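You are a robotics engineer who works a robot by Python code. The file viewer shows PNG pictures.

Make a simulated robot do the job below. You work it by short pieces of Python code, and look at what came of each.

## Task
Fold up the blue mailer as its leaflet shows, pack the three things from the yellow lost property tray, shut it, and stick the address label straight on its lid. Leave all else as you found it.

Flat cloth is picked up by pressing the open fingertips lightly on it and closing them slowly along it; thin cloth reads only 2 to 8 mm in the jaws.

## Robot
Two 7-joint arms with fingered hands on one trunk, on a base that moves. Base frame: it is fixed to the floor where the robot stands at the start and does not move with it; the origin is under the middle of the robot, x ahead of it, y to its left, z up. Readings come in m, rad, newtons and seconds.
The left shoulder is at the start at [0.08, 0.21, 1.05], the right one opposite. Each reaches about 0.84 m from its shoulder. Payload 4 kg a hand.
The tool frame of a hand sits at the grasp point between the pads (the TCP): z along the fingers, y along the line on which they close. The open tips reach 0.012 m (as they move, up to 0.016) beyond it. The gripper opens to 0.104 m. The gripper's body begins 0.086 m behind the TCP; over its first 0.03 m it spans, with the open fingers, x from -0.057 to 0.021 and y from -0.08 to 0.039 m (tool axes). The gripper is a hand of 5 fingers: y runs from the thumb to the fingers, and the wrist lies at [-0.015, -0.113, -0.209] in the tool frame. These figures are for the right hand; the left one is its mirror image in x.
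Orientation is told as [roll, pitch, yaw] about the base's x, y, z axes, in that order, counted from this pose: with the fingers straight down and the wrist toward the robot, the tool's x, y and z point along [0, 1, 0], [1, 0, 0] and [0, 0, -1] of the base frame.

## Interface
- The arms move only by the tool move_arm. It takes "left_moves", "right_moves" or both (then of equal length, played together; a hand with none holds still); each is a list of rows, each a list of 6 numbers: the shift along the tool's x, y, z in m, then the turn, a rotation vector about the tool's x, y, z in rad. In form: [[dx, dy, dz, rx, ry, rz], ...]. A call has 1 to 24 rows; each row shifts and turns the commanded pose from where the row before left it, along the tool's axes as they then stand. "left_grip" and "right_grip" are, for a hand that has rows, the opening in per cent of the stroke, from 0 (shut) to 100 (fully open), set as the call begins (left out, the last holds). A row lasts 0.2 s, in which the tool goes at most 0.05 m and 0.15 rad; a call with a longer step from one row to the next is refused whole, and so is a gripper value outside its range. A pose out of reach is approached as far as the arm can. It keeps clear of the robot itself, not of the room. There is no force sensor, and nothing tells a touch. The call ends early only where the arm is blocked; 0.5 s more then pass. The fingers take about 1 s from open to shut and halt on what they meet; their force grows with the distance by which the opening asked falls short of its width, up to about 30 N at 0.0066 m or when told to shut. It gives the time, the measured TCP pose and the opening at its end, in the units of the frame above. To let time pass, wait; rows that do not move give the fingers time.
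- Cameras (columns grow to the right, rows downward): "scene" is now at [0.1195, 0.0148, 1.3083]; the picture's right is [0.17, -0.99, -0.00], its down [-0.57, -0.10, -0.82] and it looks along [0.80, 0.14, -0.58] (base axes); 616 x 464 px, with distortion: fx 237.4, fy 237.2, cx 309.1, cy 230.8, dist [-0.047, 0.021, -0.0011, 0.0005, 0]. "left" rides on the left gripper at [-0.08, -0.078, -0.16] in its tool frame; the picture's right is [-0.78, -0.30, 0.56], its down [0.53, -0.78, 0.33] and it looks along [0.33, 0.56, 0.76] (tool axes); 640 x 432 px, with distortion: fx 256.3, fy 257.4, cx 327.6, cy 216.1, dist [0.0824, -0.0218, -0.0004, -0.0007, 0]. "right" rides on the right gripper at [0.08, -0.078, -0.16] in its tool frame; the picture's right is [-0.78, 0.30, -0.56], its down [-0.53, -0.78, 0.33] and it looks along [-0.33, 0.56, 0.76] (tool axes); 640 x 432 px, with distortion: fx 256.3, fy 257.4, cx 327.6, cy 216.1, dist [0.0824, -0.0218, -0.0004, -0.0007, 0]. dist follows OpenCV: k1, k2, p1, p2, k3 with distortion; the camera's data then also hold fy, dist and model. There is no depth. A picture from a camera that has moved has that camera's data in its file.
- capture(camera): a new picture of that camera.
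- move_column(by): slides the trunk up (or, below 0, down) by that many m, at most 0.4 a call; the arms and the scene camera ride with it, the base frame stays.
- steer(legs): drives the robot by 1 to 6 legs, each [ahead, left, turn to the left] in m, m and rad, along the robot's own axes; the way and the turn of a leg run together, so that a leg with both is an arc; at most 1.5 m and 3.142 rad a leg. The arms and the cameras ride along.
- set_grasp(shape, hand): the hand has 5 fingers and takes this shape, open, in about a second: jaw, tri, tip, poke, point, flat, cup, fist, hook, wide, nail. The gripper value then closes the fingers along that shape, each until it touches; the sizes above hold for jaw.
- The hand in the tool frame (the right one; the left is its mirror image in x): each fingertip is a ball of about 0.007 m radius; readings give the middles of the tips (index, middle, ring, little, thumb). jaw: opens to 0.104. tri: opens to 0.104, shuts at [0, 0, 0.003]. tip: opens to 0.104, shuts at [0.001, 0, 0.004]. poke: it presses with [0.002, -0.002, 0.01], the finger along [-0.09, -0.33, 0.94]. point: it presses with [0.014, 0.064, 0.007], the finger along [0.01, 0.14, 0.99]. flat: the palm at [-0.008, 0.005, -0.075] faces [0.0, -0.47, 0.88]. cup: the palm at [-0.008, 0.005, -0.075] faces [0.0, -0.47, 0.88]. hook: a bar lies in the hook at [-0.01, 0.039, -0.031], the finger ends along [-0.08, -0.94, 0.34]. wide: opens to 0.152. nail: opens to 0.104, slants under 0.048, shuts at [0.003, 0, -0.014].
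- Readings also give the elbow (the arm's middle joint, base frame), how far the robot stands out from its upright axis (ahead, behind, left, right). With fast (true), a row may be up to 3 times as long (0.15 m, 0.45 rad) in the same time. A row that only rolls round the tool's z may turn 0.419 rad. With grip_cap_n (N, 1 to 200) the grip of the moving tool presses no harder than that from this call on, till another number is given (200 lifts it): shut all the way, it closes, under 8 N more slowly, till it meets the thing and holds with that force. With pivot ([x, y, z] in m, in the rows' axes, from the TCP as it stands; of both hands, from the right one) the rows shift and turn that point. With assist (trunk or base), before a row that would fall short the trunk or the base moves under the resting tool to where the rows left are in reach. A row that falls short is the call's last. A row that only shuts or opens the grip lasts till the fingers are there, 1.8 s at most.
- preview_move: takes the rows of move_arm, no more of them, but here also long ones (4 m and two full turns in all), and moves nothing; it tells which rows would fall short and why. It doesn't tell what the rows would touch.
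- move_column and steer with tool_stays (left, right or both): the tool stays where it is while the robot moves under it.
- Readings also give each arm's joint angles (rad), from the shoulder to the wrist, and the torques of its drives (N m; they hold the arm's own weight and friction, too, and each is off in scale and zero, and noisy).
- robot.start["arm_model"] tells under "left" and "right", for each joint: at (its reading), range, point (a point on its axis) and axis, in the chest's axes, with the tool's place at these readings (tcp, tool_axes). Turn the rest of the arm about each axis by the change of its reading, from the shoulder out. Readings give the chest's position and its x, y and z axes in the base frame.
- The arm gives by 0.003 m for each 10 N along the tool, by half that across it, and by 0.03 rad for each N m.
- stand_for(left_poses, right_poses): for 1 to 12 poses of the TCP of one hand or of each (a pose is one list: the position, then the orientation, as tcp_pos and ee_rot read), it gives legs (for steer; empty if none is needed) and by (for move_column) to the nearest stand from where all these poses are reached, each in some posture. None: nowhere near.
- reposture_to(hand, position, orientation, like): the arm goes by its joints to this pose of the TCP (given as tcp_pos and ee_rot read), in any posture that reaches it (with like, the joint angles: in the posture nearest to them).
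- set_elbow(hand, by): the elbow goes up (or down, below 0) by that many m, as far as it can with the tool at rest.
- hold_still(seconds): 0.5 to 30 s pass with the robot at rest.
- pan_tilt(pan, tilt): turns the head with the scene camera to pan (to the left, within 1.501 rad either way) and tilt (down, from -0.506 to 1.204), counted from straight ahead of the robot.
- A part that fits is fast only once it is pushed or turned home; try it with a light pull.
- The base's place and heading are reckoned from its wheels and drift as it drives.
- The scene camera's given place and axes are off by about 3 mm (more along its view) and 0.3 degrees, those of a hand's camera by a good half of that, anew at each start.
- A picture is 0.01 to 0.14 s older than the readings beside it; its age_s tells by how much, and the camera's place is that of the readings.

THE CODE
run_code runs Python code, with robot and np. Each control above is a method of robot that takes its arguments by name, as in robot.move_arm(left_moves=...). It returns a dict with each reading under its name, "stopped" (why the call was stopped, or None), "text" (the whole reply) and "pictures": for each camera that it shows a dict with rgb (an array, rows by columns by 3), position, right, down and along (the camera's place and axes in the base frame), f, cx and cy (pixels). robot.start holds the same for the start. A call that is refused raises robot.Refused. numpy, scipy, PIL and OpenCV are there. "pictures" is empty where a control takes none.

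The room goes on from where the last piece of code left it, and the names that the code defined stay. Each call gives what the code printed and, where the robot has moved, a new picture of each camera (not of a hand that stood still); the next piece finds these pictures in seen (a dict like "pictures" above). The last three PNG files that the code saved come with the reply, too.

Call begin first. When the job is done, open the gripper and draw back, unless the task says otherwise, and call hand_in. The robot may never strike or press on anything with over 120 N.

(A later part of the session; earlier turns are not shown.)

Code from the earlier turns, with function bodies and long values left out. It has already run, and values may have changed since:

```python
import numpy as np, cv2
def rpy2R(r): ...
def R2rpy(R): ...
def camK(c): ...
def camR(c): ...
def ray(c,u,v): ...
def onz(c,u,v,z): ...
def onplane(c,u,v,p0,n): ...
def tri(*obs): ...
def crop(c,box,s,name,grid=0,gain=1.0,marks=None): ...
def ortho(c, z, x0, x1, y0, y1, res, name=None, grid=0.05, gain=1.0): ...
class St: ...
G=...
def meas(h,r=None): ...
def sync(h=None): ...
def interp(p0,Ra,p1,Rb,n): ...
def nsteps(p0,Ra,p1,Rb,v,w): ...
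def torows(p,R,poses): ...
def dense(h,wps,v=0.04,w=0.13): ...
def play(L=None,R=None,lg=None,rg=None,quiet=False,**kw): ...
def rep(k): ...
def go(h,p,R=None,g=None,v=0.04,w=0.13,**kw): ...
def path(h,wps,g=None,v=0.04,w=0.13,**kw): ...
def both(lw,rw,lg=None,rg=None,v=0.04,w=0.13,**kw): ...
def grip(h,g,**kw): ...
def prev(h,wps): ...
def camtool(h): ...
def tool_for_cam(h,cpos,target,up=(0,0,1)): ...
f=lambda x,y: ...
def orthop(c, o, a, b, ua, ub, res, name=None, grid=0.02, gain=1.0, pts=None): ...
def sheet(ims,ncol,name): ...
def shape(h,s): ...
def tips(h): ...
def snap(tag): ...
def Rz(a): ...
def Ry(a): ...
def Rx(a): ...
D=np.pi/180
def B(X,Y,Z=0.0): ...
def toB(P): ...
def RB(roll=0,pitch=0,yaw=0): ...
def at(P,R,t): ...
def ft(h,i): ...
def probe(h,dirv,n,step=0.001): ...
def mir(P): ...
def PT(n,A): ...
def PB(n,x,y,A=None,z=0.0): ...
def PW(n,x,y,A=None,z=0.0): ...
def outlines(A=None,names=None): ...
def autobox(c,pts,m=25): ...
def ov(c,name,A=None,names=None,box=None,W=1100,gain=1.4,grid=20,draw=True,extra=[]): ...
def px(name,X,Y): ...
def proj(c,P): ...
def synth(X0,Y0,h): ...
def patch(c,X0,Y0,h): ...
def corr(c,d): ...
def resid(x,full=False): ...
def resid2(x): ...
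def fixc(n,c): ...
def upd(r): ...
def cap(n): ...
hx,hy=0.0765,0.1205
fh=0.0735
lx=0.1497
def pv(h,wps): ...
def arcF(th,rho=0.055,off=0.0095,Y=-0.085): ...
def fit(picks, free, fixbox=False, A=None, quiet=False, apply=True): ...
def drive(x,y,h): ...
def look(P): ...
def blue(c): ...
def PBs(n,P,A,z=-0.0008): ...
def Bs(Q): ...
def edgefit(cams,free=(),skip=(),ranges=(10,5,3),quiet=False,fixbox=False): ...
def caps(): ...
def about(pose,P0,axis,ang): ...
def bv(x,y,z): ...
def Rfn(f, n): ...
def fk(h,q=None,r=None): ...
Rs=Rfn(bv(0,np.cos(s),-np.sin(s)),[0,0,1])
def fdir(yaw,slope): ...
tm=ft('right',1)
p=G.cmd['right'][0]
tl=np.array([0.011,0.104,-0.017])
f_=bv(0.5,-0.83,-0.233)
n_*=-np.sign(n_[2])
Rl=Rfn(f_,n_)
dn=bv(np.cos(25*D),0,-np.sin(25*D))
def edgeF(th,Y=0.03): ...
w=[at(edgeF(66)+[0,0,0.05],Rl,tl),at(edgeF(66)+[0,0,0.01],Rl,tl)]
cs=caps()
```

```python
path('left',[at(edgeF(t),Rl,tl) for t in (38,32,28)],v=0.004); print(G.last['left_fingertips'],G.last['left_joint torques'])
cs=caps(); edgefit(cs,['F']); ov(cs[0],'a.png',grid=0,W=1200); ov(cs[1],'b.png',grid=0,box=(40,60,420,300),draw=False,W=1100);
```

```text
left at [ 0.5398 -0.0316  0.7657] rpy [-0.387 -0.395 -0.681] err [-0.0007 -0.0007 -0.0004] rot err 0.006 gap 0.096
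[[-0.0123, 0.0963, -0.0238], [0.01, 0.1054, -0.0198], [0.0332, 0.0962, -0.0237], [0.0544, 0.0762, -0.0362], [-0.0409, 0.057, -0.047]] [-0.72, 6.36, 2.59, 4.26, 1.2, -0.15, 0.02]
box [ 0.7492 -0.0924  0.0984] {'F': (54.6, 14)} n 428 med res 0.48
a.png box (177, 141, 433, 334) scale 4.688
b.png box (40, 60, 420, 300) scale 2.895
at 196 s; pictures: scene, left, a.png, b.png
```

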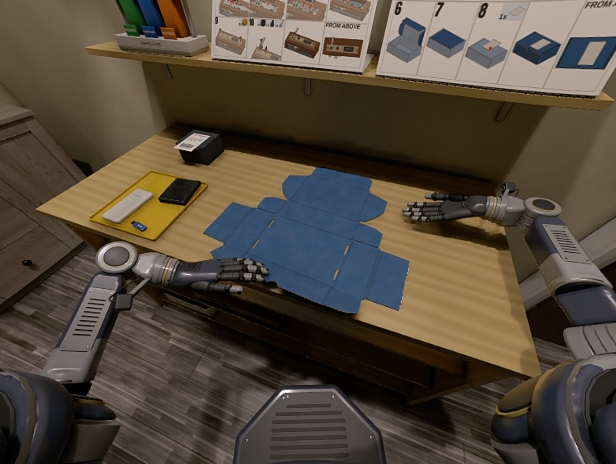

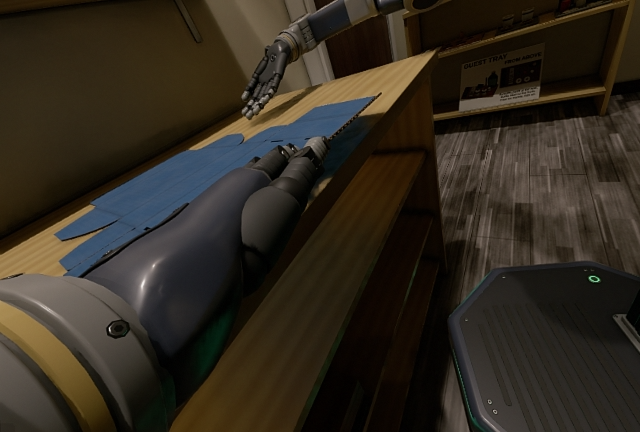

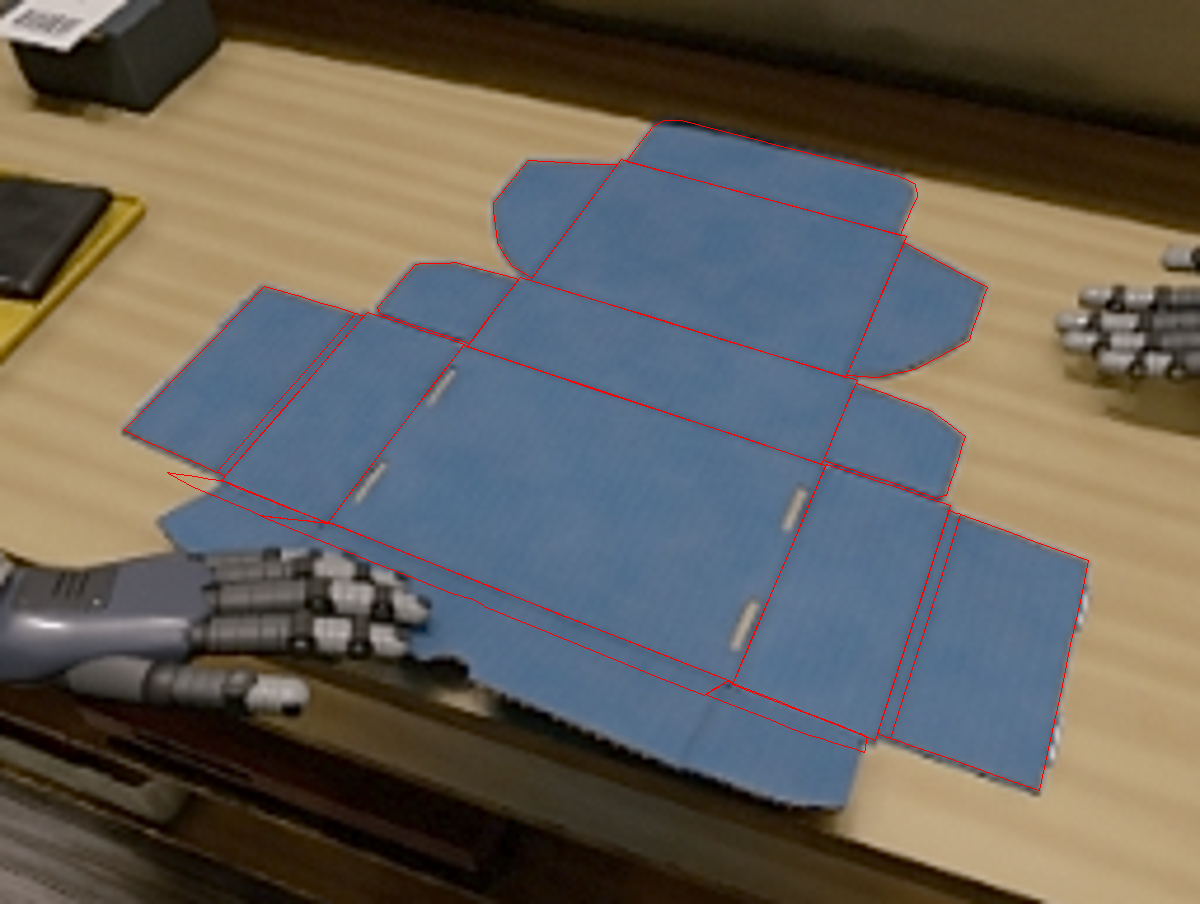

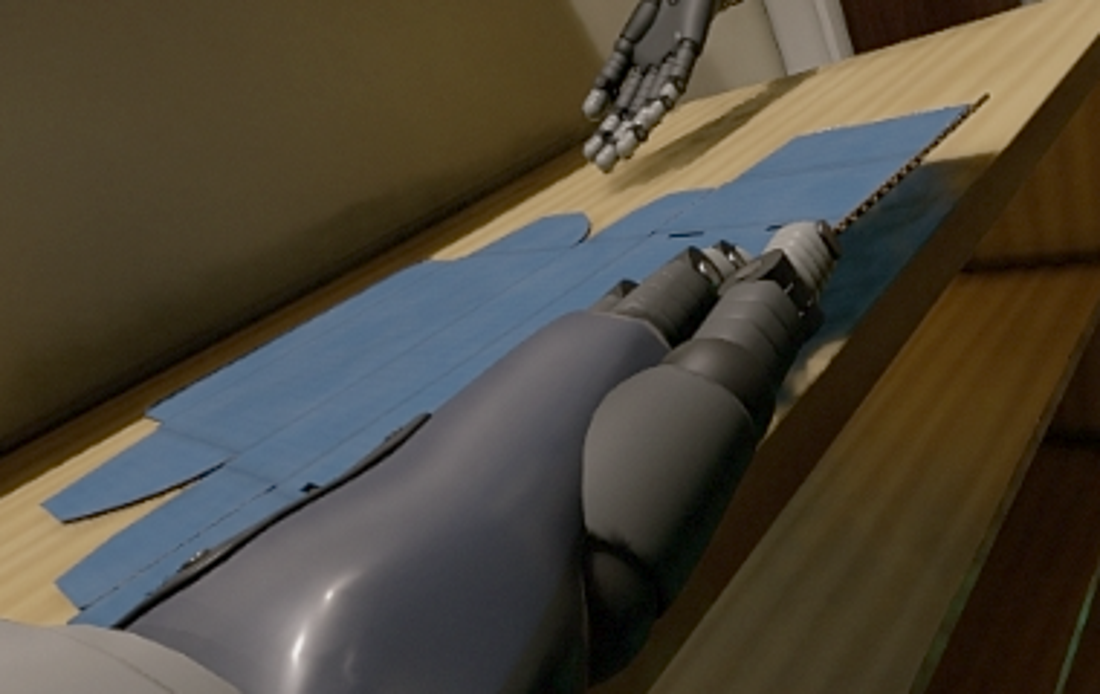

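```python
G.A['F']=30; edgefit(cs,['F'],ranges=(14,7,3))
path('left',[at(edgeF(t),Rl,tl) for t in (40,52,66)]+[at(edgeF(66)+[0,0,0.04],Rl,tl)],v=0.01)
G.A['F']=50
cs=caps(); edgefit(cs,['F'],ranges=(14,7,3)); ov(cs[0],'a.png',grid=0,W=1000);
```

```text
box [ 0.7492 -0.0926  0.0994] {'F': (28.0, 32)} n 486 med res 0.54
left at [ 0.5787 -0.027   0.8393] rpy [-0.389 -0.395 -0.681] err [ 0.0004 -0.0001  0.0005] rot err 0.005 gap 0.096
box [ 0.7423 -0.0936  0.1058] {'F': (45.1, 80)} n 442 med res 0.75
a.png box (175, 141, 433, 336) scale 3.876
at 199 s; pictures: scene, left, a.png
```

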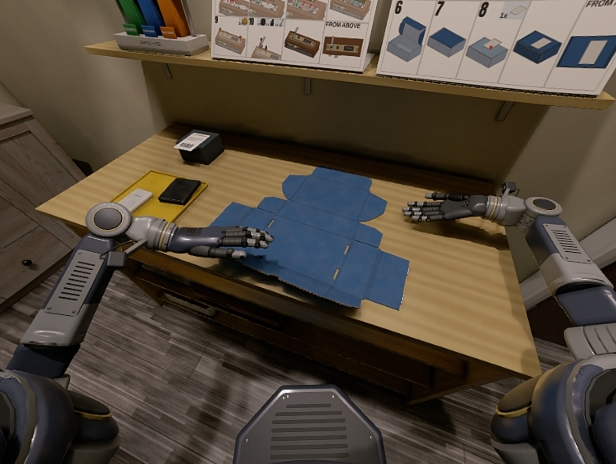

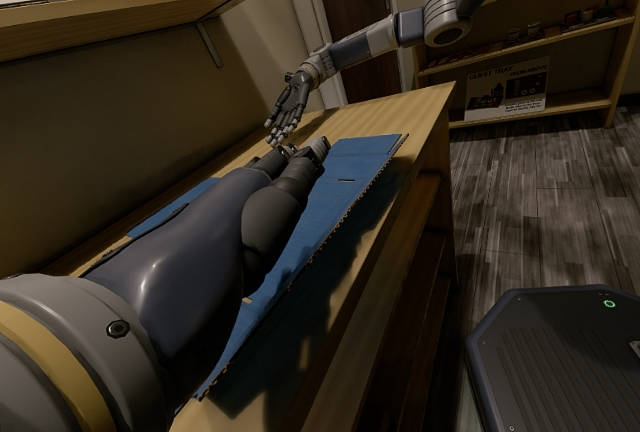

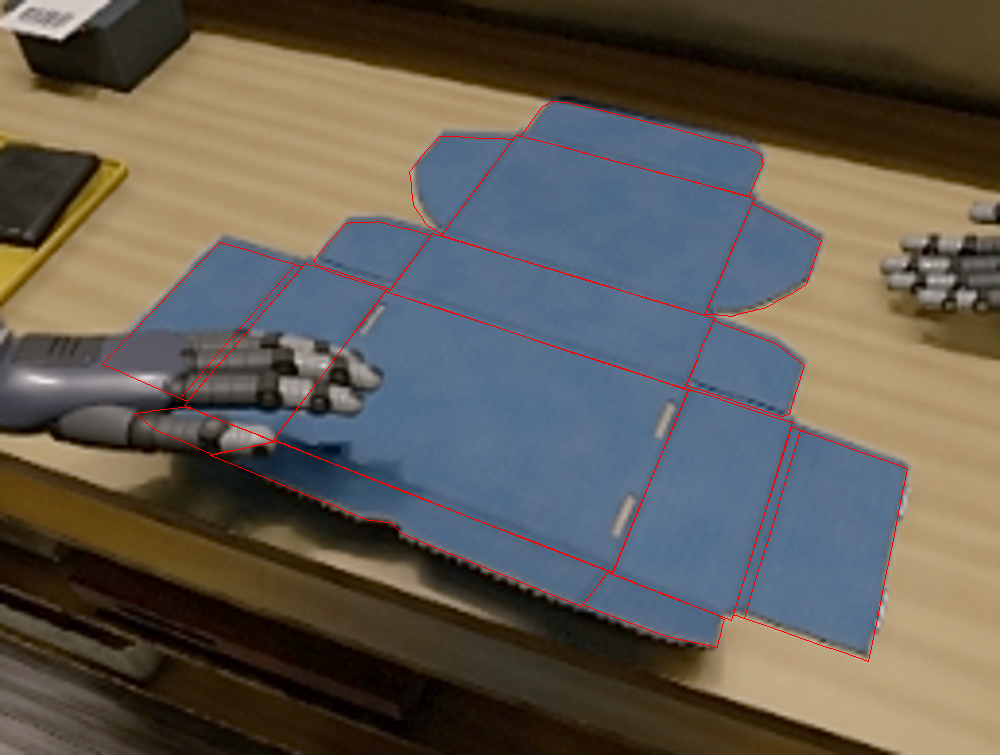

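```python
go('left',G.cmd['left'][0]+bv(-0.0,0.06,0.08),RB(0,-10,-50),quiet=True)
shape('left','jaw'); grip('left',35,quiet=True)
cs=caps(); edgefit(cs,[],skip=('F','eFL','eFR')); edgefit(cs,['F'],fixbox=True)
def Ryz(y,z):
    y=np.array(y,float)/np.linalg.norm(y); z=np.array(z,float); z=z-y*(y@z); z/=np.linalg.norm(z); return np.array([np.cross(y,z),y,z]).T
th=G.A['F']*D; ph=42*D
dF=bv(np.cos(th),0,-np.sin(th)); nF=bv(np.sin(th),0,np.cos(th))
Rl=Ryz(nF,np.cos(ph)*dF+np.sin(ph)*bv(0,-1,0))
Pp=B(-hx,0.025,-0.001)-dF*(fh-0.018)
w=[(Pp-dF*0.06+[0,0,0.03],Rl),(Pp-dF*0.045,Rl),(Pp,Rl)]
piv=B(0.366,0,0); 
print(pv('left',w+[about((Pp,Rl),piv,bv(0,1,0),14)]))
```

```text
box [ 0.7484 -0.0928  0.0994] {} n 352 med res 0.31
box [ 0.7484 -0.0928  0.0994] {'F': (41.3, 55)} n 458 med res 0.31
every row is in reach
at 202 s; pictures: scene, left
```

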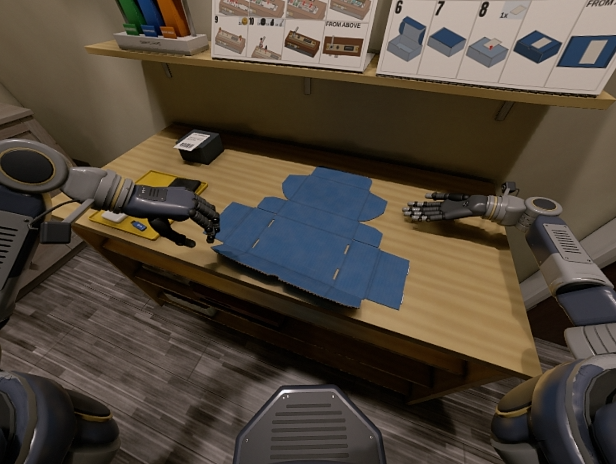

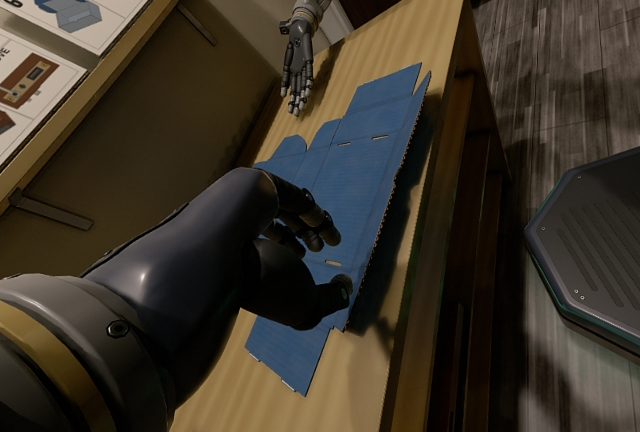

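```python
path('left',w[:2],g=27); print(G.last['left_elbow'])
go('left',*w[2],v=0.01)
cs=caps(); ov(cs[0],'a.png',grid=0,W=1000,draw=False,box=(150,180,380,340));
```

```text
left at [ 0.5941 -0.0844  0.8496] rpy [-0.728 -0.852  0.093] err [-0.0006 -0.0014  0.0013] rot err 0.005 gap 0.0281
[0.3416, -0.2347, 0.7664]
left at [ 0.6286 -0.0784  0.8179] rpy [-0.728 -0.848  0.098] err [ 0.0003  0.0013 -0.0007] rot err 0.005 gap 0.0281
a.png box (150, 180, 380, 340) scale 4.348
at 207 s; pictures: scene, left, a.png
```

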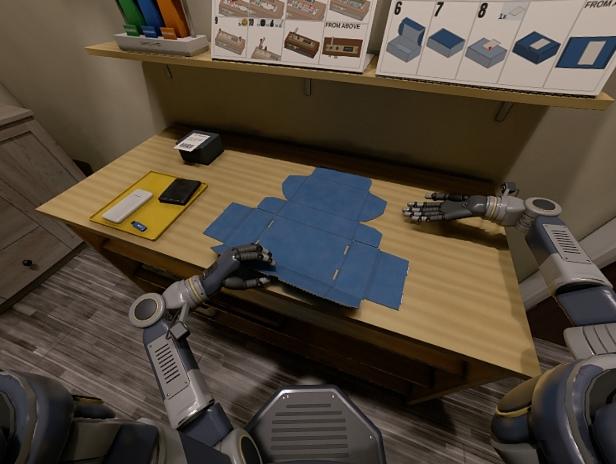

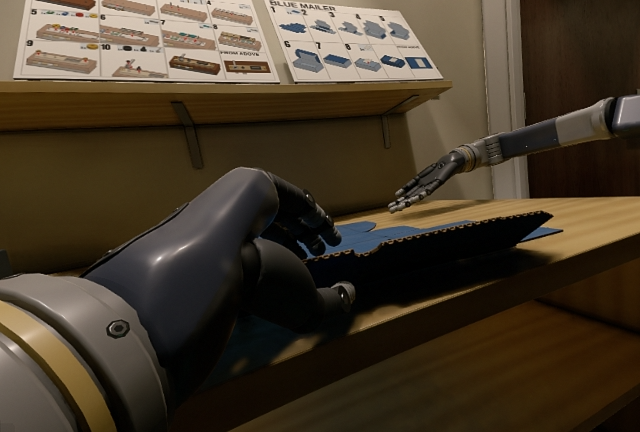

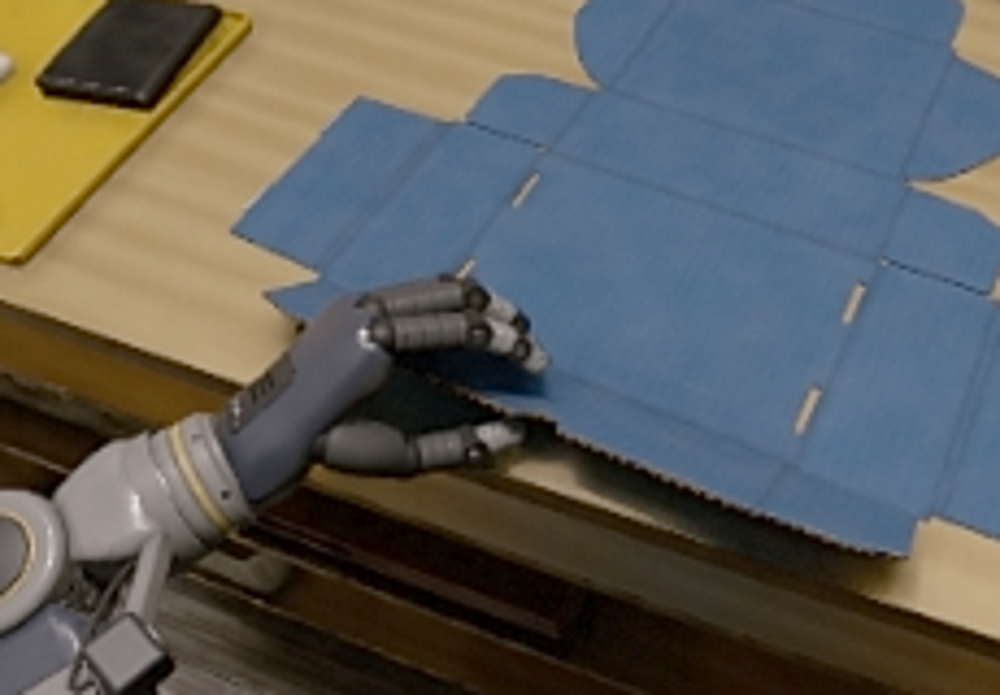

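```python
grip('left',0,grip_cap_n=12); print(G.last['left_fingertips'])
P_pin=(Pp,Rl)
path('left',[about(P_pin,piv,bv(0,1,0),a) for a in (4,8,12)],v=0.01)
cs=caps(); ov(cs[0],'a.png',grid=0,W=1000,draw=False,box=(150,130,470,340)); ov(cs[2],'b.png',grid=0,box=(230,60,640,330),draw=False,W=1000);
```

```text
left at [ 0.6288 -0.0789  0.8183] rpy [-0.726 -0.851  0.096] err [ 0.0005  0.0008 -0.0003] rot err 0.005 gap 0.0
[[-0.0052, 0.0021, 0.0033], [0.0119, 0.0031, 0.0042], [0.0288, 0.0037, 0.0], [0.0428, 0.003, -0.0124], [-0.0002, -0.0098, 0.0029]]
left at [ 0.6469 -0.0778  0.9182] rpy [-0.732 -0.64   0.099] err [ 0.0007  0.0001 -0.0003] rot err 0.001 gap 0.0
a.png box (150, 130, 470, 340) scale 3.125
b.png box (230, 60, 640, 330) scale 2.439
at 212 s; pictures: scene, left, a.png, b.png
```

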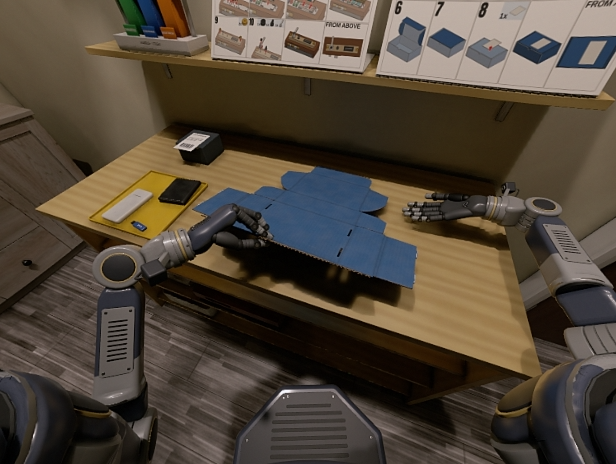

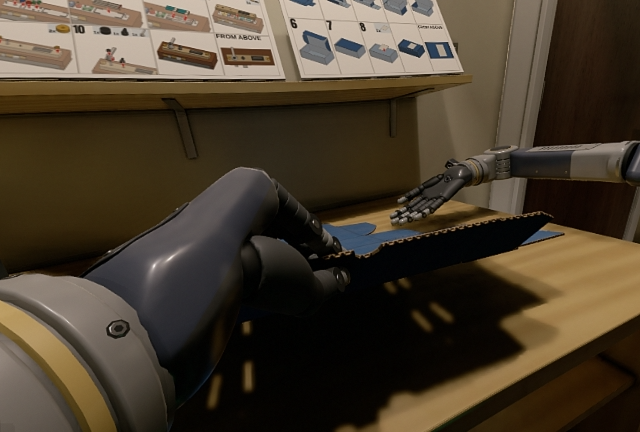

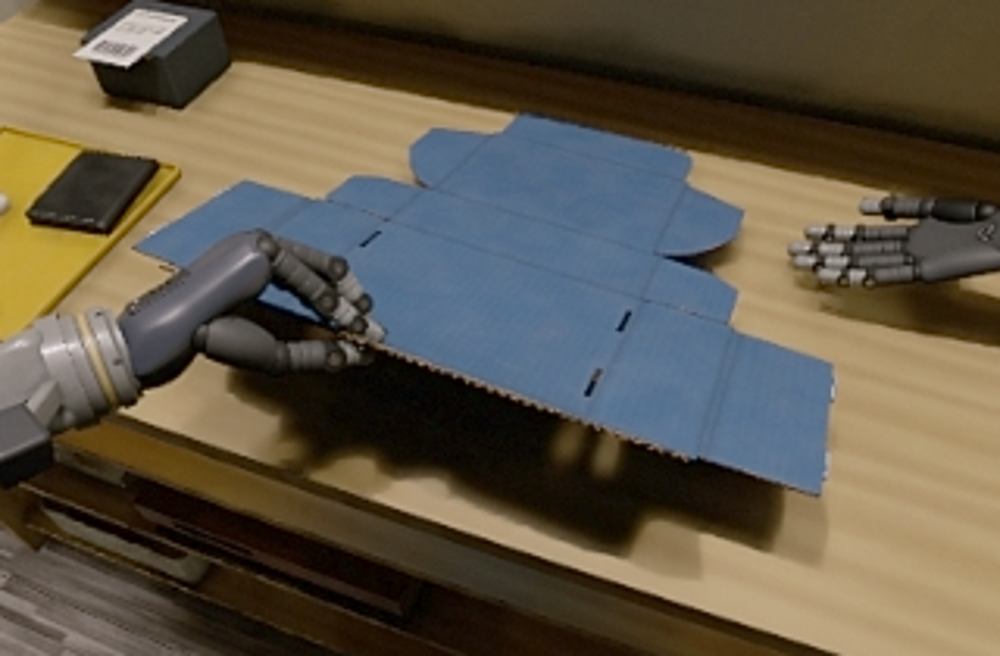

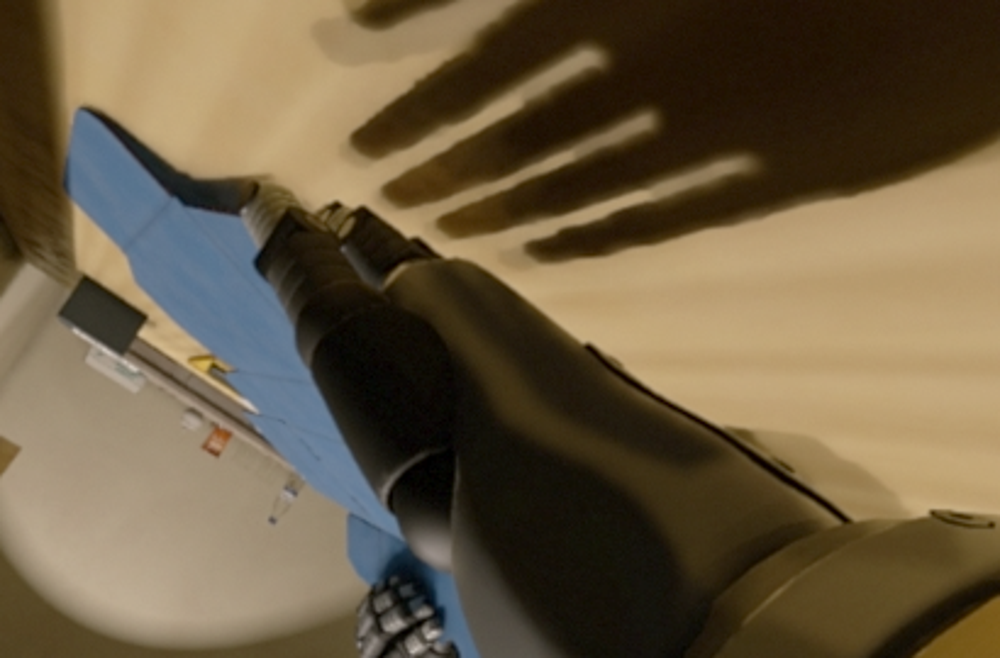

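```python
path('left',[about(P_pin,piv,bv(0,1,0),a) for a in (16,)],v=0.01)
s=20*D; Rs=Rfn(bv(0,np.cos(s),-np.sin(s)),[0,0,1]); tm=np.array([-0.0106,0.106,-0.0187])
go('right',*at(B(0.225,-0.205,0.007),Rs,tm),v=0.01); print(tips('right'),G.last['right_elbow'])
cs=caps(); ov(cs[0],'a.png',grid=0,W=1000,draw=False,box=(300,150,450,260)); ov(cs[1],'b.png',grid=0,box=(280,130,600,330),draw=False,W=1000,gain=2);
```

```text
left at [ 0.6568 -0.0779  0.9516] rpy [-0.736 -0.574  0.102] err [ 0.     -0.0011  0.0009] rot err 0.004 gap 0.0
right at [ 1.0086 -0.3141  0.891 ] rpy [3.139 1.032 1.669] err [ 0.0016 -0.0023  0.0005] rot err 0.003 gap 0.096
[[ 1.0176 -0.2836  0.796 ]
 [ 0.9941 -0.2787  0.7895]
 [ 0.9729 -0.2881  0.7945]
 [ 0.9537 -0.3117  0.8074]
 [ 1.0505 -0.3202  0.8184]] [0.7289, -0.6386, 0.9004]
a.png box (300, 150, 450, 260) scale 6.667
b.png box (280, 130, 600, 330) scale 3.125
at 214 s; pictures: scene, right, left, a.png, b.png
```

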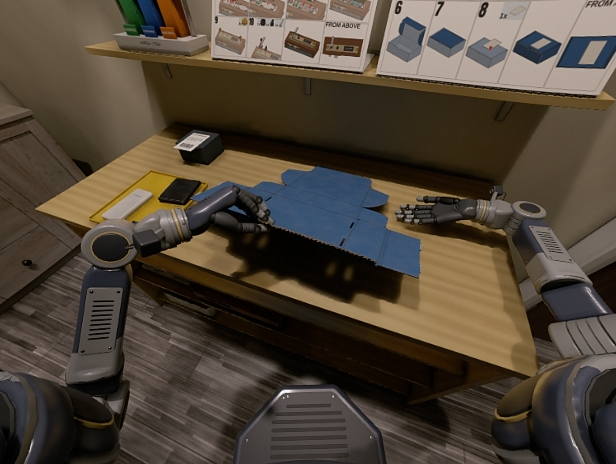

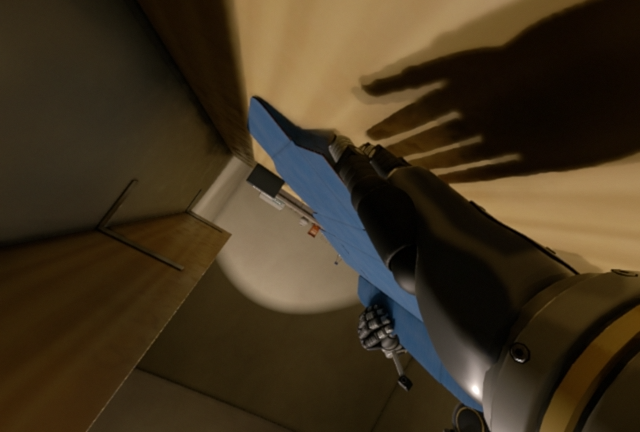

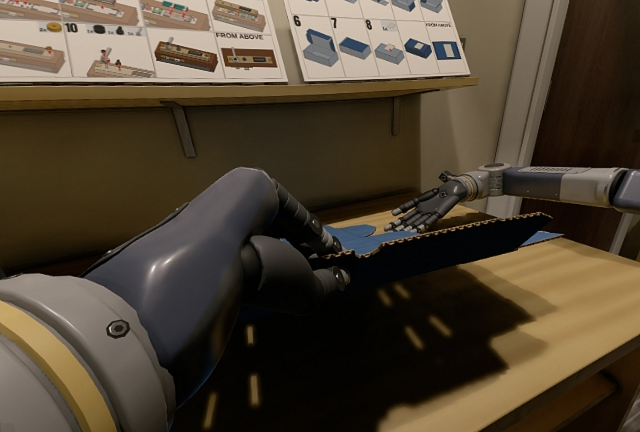

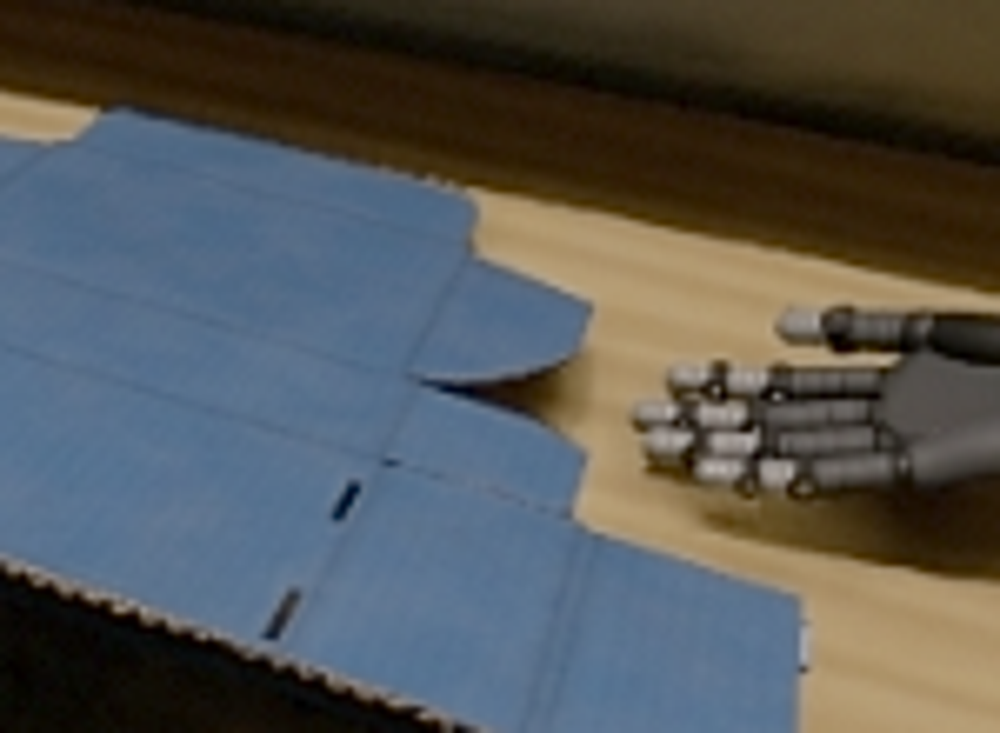

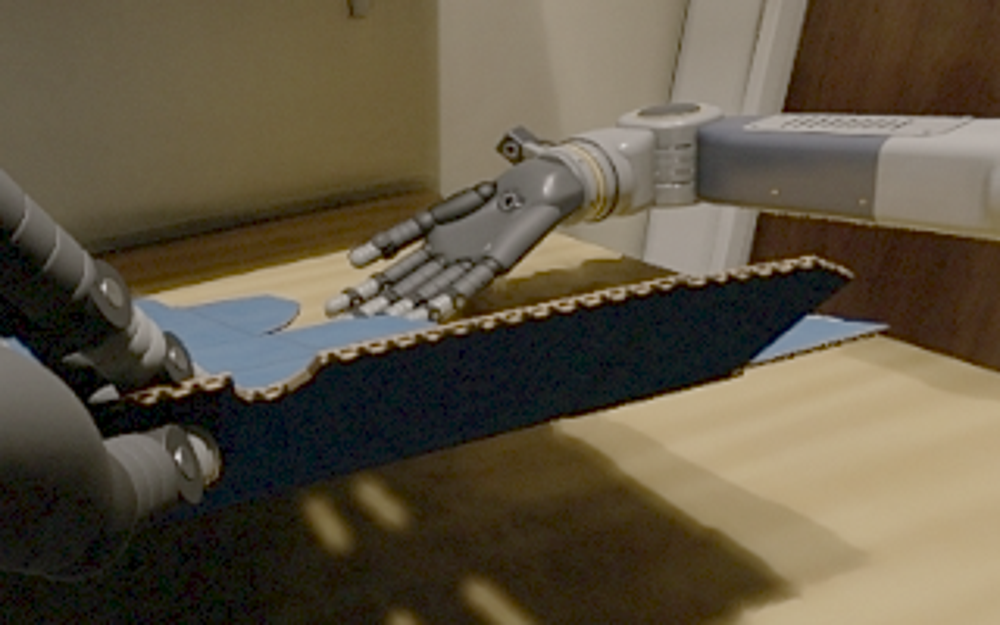

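```python
for a,b in [((594,305),(270,295)),((583,348),(300,303)),((586,455),(400,317))]:
    P,e=tri(px('a.png',*a),px('b.png',*b)); print(toB(P),e, toB(onplane(*px('a.png',*a),B(0,-0.174),bv(0,1,0))))
```

```text
[ 0.2693 -0.1725  0.0254] [0.001, 0.001] [ 0.0908 -0.174   0.1655]
[ 0.2239 -0.1742  0.0364] [0.0012, 0.0012] [ 0.1904 -0.174   0.0653]
[ 0.128  -0.189   0.0634] [0.0024, 0.0024] [-0.5839 -0.174   0.7272]
at 214 s; pictures: none, as the robot has not moved
```

```python
path('right',[at(B(0.24,-0.20,0.007),Rs,tm),at(B(0.24,-0.092,0.007),Rs,tm)],v=0.01); print(G.last['right_elbow'])
c1=cap('scene')
path('left',[about(P_pin,piv,bv(0,1,0),a) for a in (12,8,4,0.2)],v=0.01)
grip('left',27)
path('left',[w[1],w[0]],v=0.02)
cs=caps(); ov(c1,'b.png',grid=0,W=800,draw=False,box=(250,140,470,290)); ov(cs[0],'a.png',grid=0,W=1100);
```

```text
right at [ 1.0119 -0.199   0.8903] rpy [3.14  1.031 1.67 ] err [ 0.0012 -0.0011 -0.0002] rot err 0.002 gap 0.096
[0.7538, -0.5772, 0.8924]
left at [ 0.6273 -0.0816  0.8206] rpy [-0.725 -0.843  0.096] err [-0.0012 -0.002   0.0003] rot err 0.007 gap 0.0
left at [ 0.6271 -0.0813  0.8203] rpy [-0.734 -0.847  0.102] err [-0.0014 -0.0017 -0.    ] rot err 0.002 gap 0.0288
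left at [ 0.5838 -0.0844  0.8881] rpy [-0.735 -0.845  0.104] err [ 0.0003 -0.0003 -0.0001] rot err 0.006 gap 0.0288
b.png box (250, 140, 470, 290) scale 3.636
a.png box (177, 141, 433, 334) scale 4.297
at 225 s; pictures: scene, right, left, b.png, a.png
```

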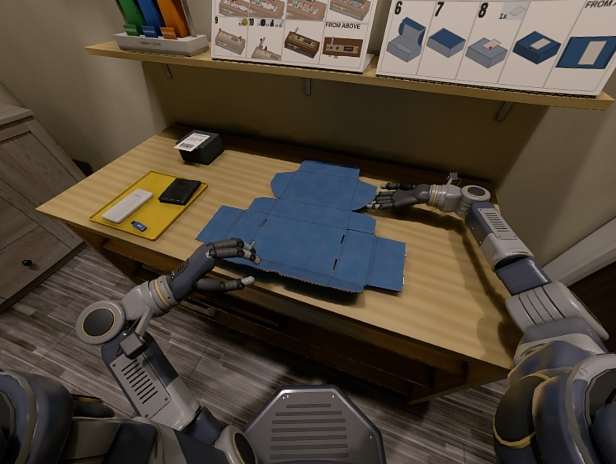

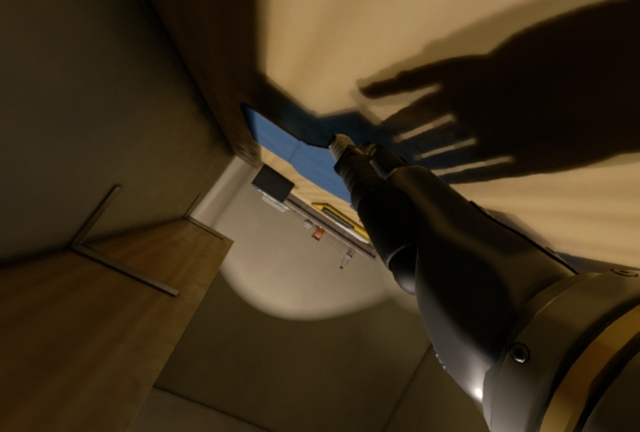

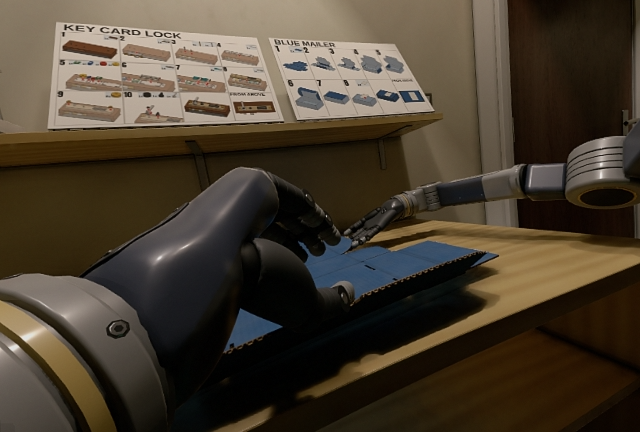

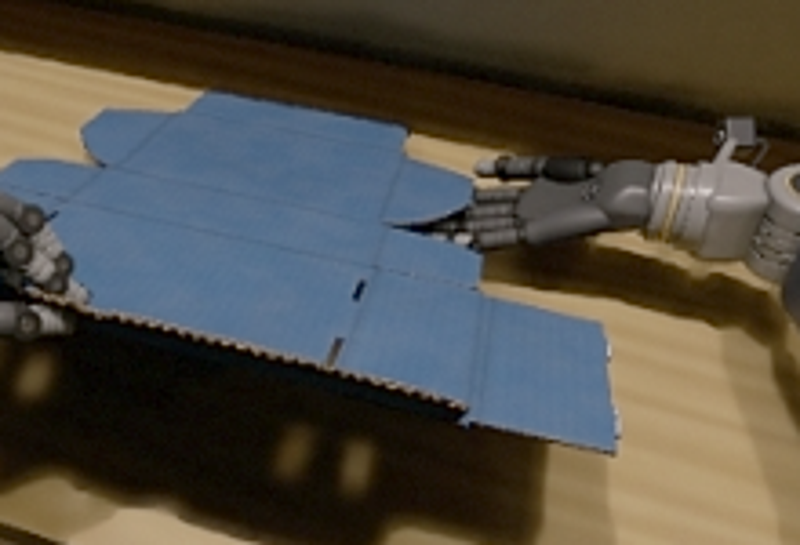

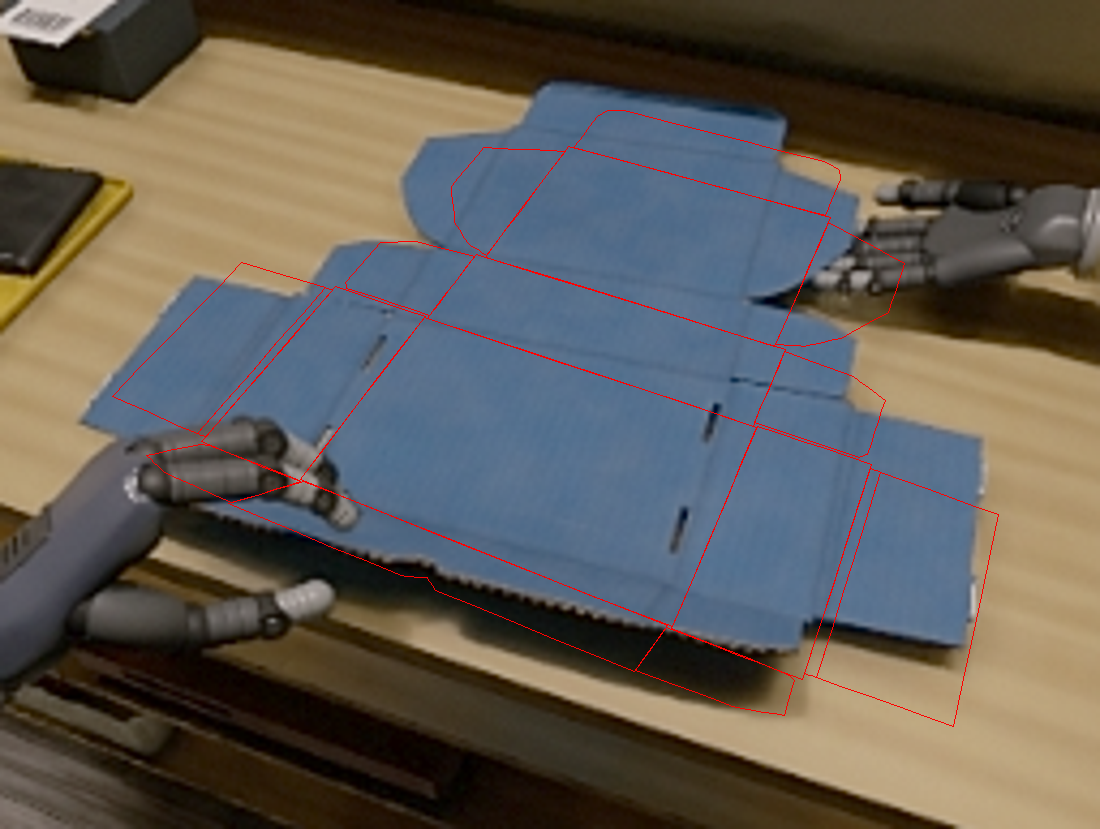

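```python
fit([('IL',0.071,0.272,px('a.png',197,277)),('IL',-0.071,0.272,px('a.png',82,421)),('dL',lx+0.12,0.174,px('a.png',427,139)),('base',0.0405,0.1145,px('a.png',374,353))],[])
print(toB(tips('right')))
Rl=RB(0,0,-60)
w2=[(G.cmd['left'][0]+[0,0.02,0.08],None),(B(-0.08,0.06,0.17),RB(0,-10,-50)),(B(0.01,0.0,0.10),Rl)]
print(pv('left',[(a,G.cmd['left'][1] if b is None else b) for a,b in w2]))
path('left',w2,g=100); print(G.last['left_elbow'])
cs=caps(); ov(cs[1],'a.png',grid=0,W=1100,box=(150,0,640,432));
```

```text
box [ 0.7548 -0.0768  0.2197] {} res px [-0.1 -0.2 -0.2 -0.3 -0.3  1.2  0.5 -0.3]
[[ 0.2399 -0.1508  0.0126]
 [ 0.2184 -0.1389  0.0059]
 [ 0.1957 -0.1435  0.0108]
 [ 0.1715 -0.1617  0.0227]
 [ 0.2644 -0.1917  0.0347]]
every row is in reach
left at [ 0.7649 -0.0746  0.8833] rpy [-0.003  0.002 -0.823] err [ 0.0004 -0.      0.0003] rot err 0.006 gap 0.096
[0.4394, 0.116, 0.97]
a.png box (150, 0, 640, 432) scale 2.037
at 228 s; pictures: scene, left, a.png
```

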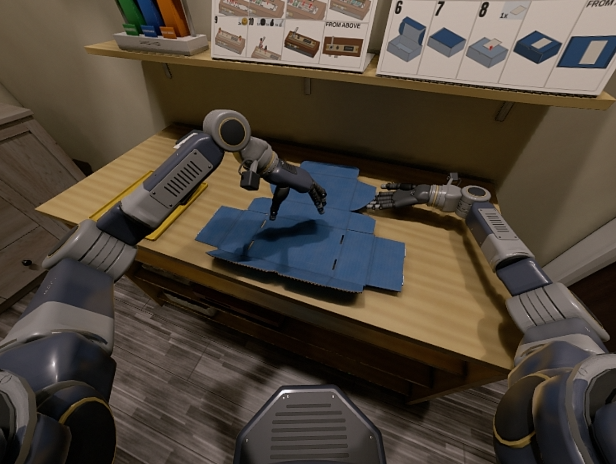

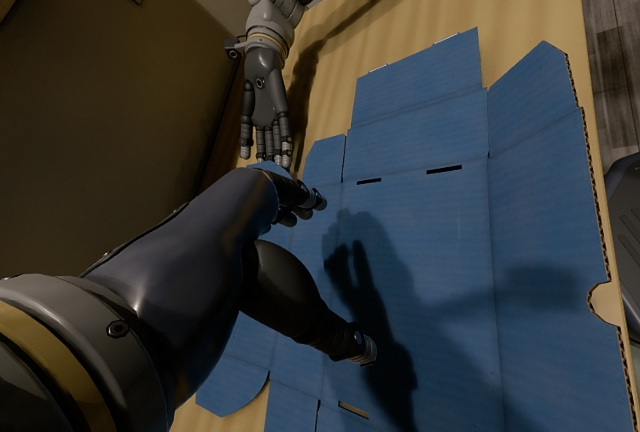

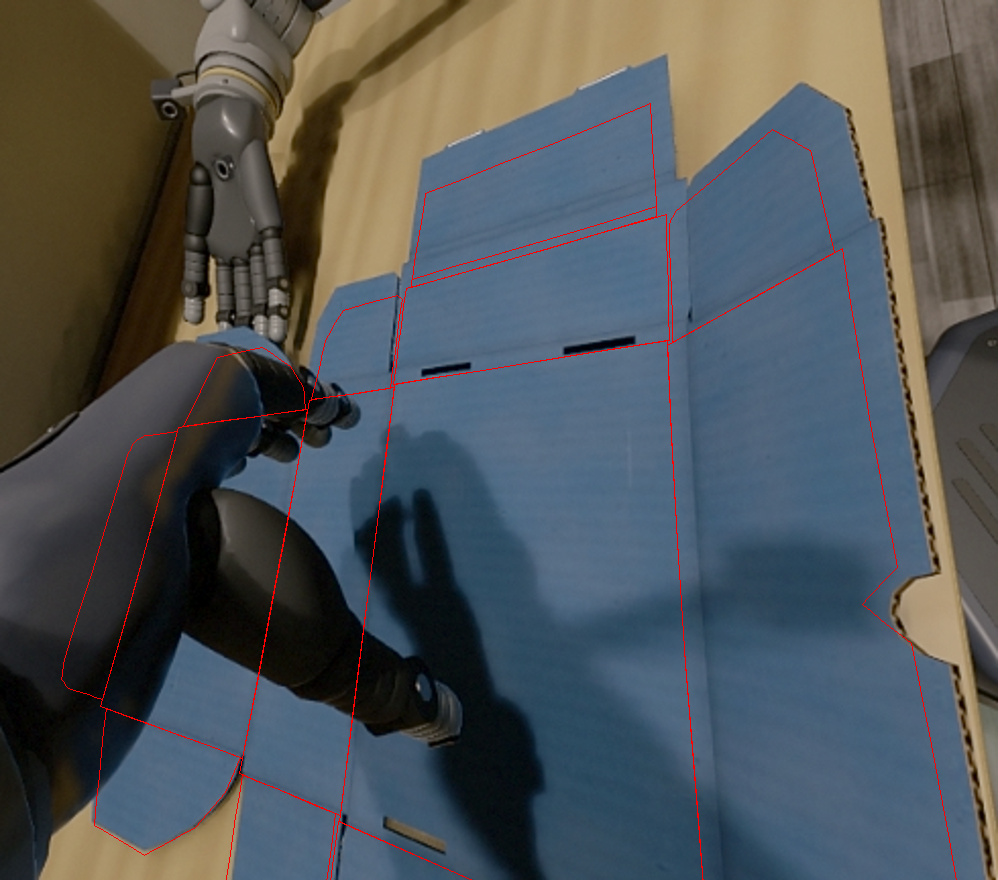

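```python
Rl=RB(0,0,-72)
path('left',[(B(-0.008,-0.015,0.05),Rl)],quiet=True); go('left',B(-0.008,-0.015,0.006),v=0.006); print(G.last['left_joint torques'])
cs=caps(); edgefit(cs[:2],[],skip=('F','eFL','eFR','K','lid','T','dL','dR','eKL','eKR'))
print(toB(tips('right')))
ov(cs[0],'a.png',grid=0,W=1100);
```

```text
left at [ 0.75   -0.0943  0.7923] rpy [ 0.004 -0.014 -1.036] err [-0.0002 -0.0012  0.0033] rot err 0.015 gap 0.096
[-0.5, 9.13, 2.09, 1.8, -0.13, -0.24, -0.08]
box [ 0.7483 -0.0766  0.2113] {} n 98 med res 0.36
[[ 0.2477 -0.1497  0.0127]
 [ 0.2261 -0.138   0.0059]
 [ 0.2027 -0.1434  0.009 ]
 [ 0.1793 -0.161   0.0228]
 [ 0.2724 -0.1905  0.0348]]
a.png box (169, 139, 425, 321) scale 4.297
at 234 s; pictures: scene, left, a.png
```

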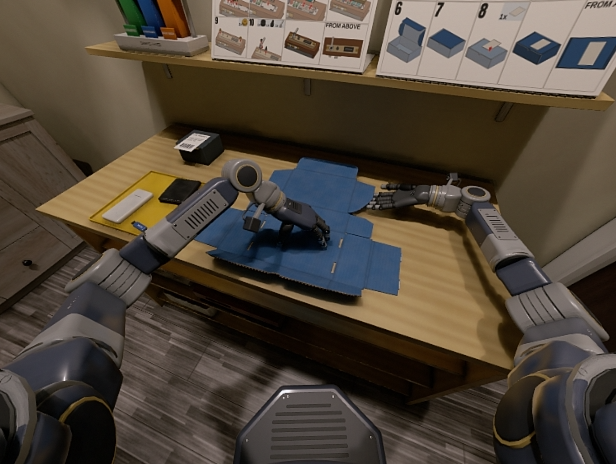

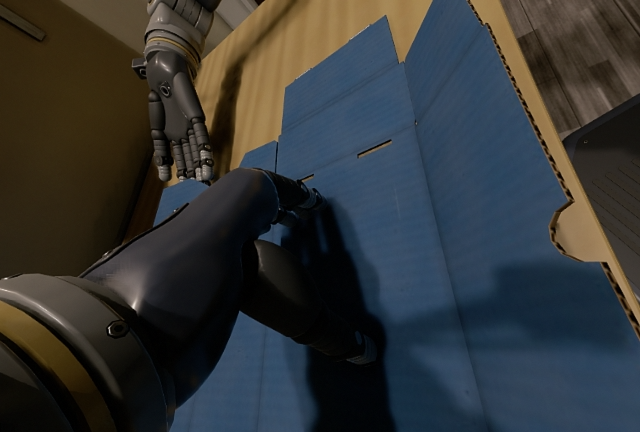

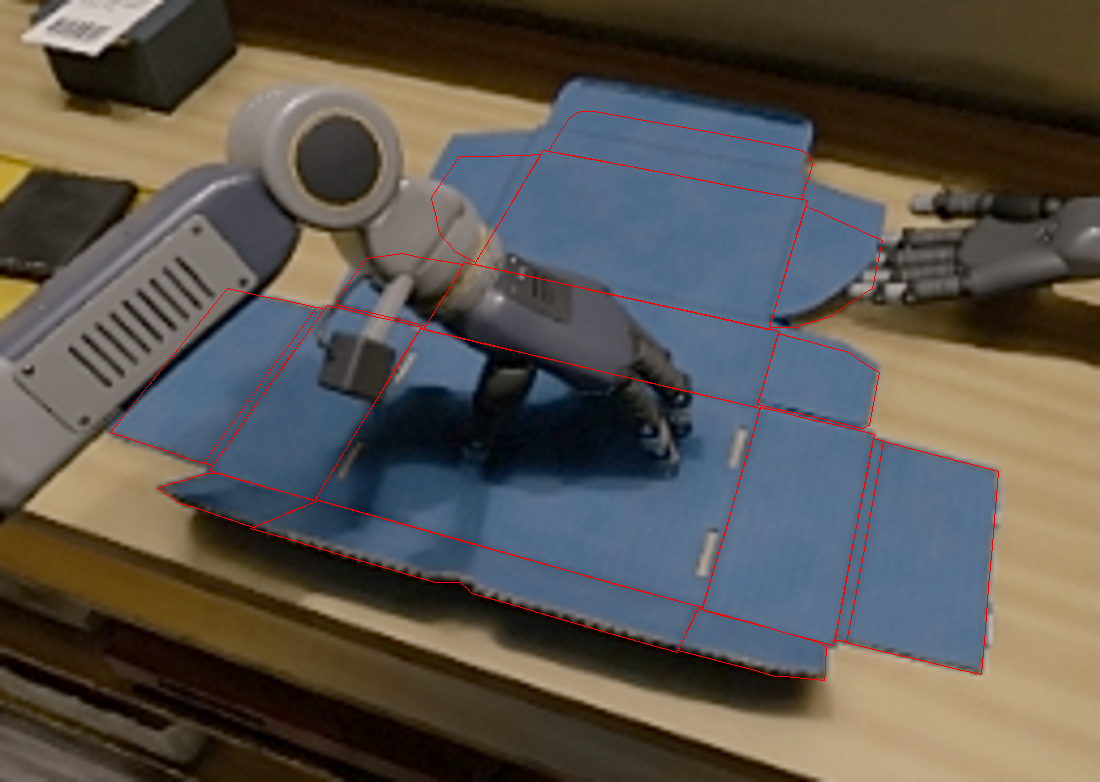

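```python
H=B(hx,0,0); ax=bv(0,-1,0)
def scoop(th,Y=-0.135,rho=0.16,sl=8,off=0.010):
    s=sl*D; R=Rfn(bv(0,np.cos(s),-np.sin(s)),[0,0,1])
    return about(at(B(hx+rho,Y,-off),R,tm),H,ax,th)
w=[scoop(14,rho=0.152,sl=18),scoop(25,rho=0.155,sl=10),scoop(38),scoop(50)]
print(pv('right',w+[scoop(80),scoop(110),scoop(125)]))
path('right',w,v=0.01,w=0.05); rep('left'); print(G.last['right_elbow'])
G.A.update(K=42,lid=8,dR=3)
cs=caps(); edgefit(cs[:2],['K','lid'],skip=('F','eFL','eFR','dR'),ranges=(14,7,3)); ov(cs[0],'a.png',grid=0,W=1100);
```

```text
every row is in reach
right at [ 0.9125 -0.2426  0.9662] rpy [2.087 0.493 1.091] err [ 0.0017 -0.0028  0.0009] rot err 0.005 gap 0.0001
left at [ 0.7502 -0.0946  0.7927] rpy [ 0.004 -0.021 -1.037] err [-0.     -0.0015  0.0037] rot err 0.021 gap 0.0961
[0.7269, -0.5894, 0.8654]
box [ 0.7486 -0.0771  0.2136] {'K': (40.7, 0), 'lid': (15.4, 2)} n 184 med res 0.29
a.png box (169, 89, 426, 321) scale 3.793
at 241 s; pictures: scene, right, a.png
```

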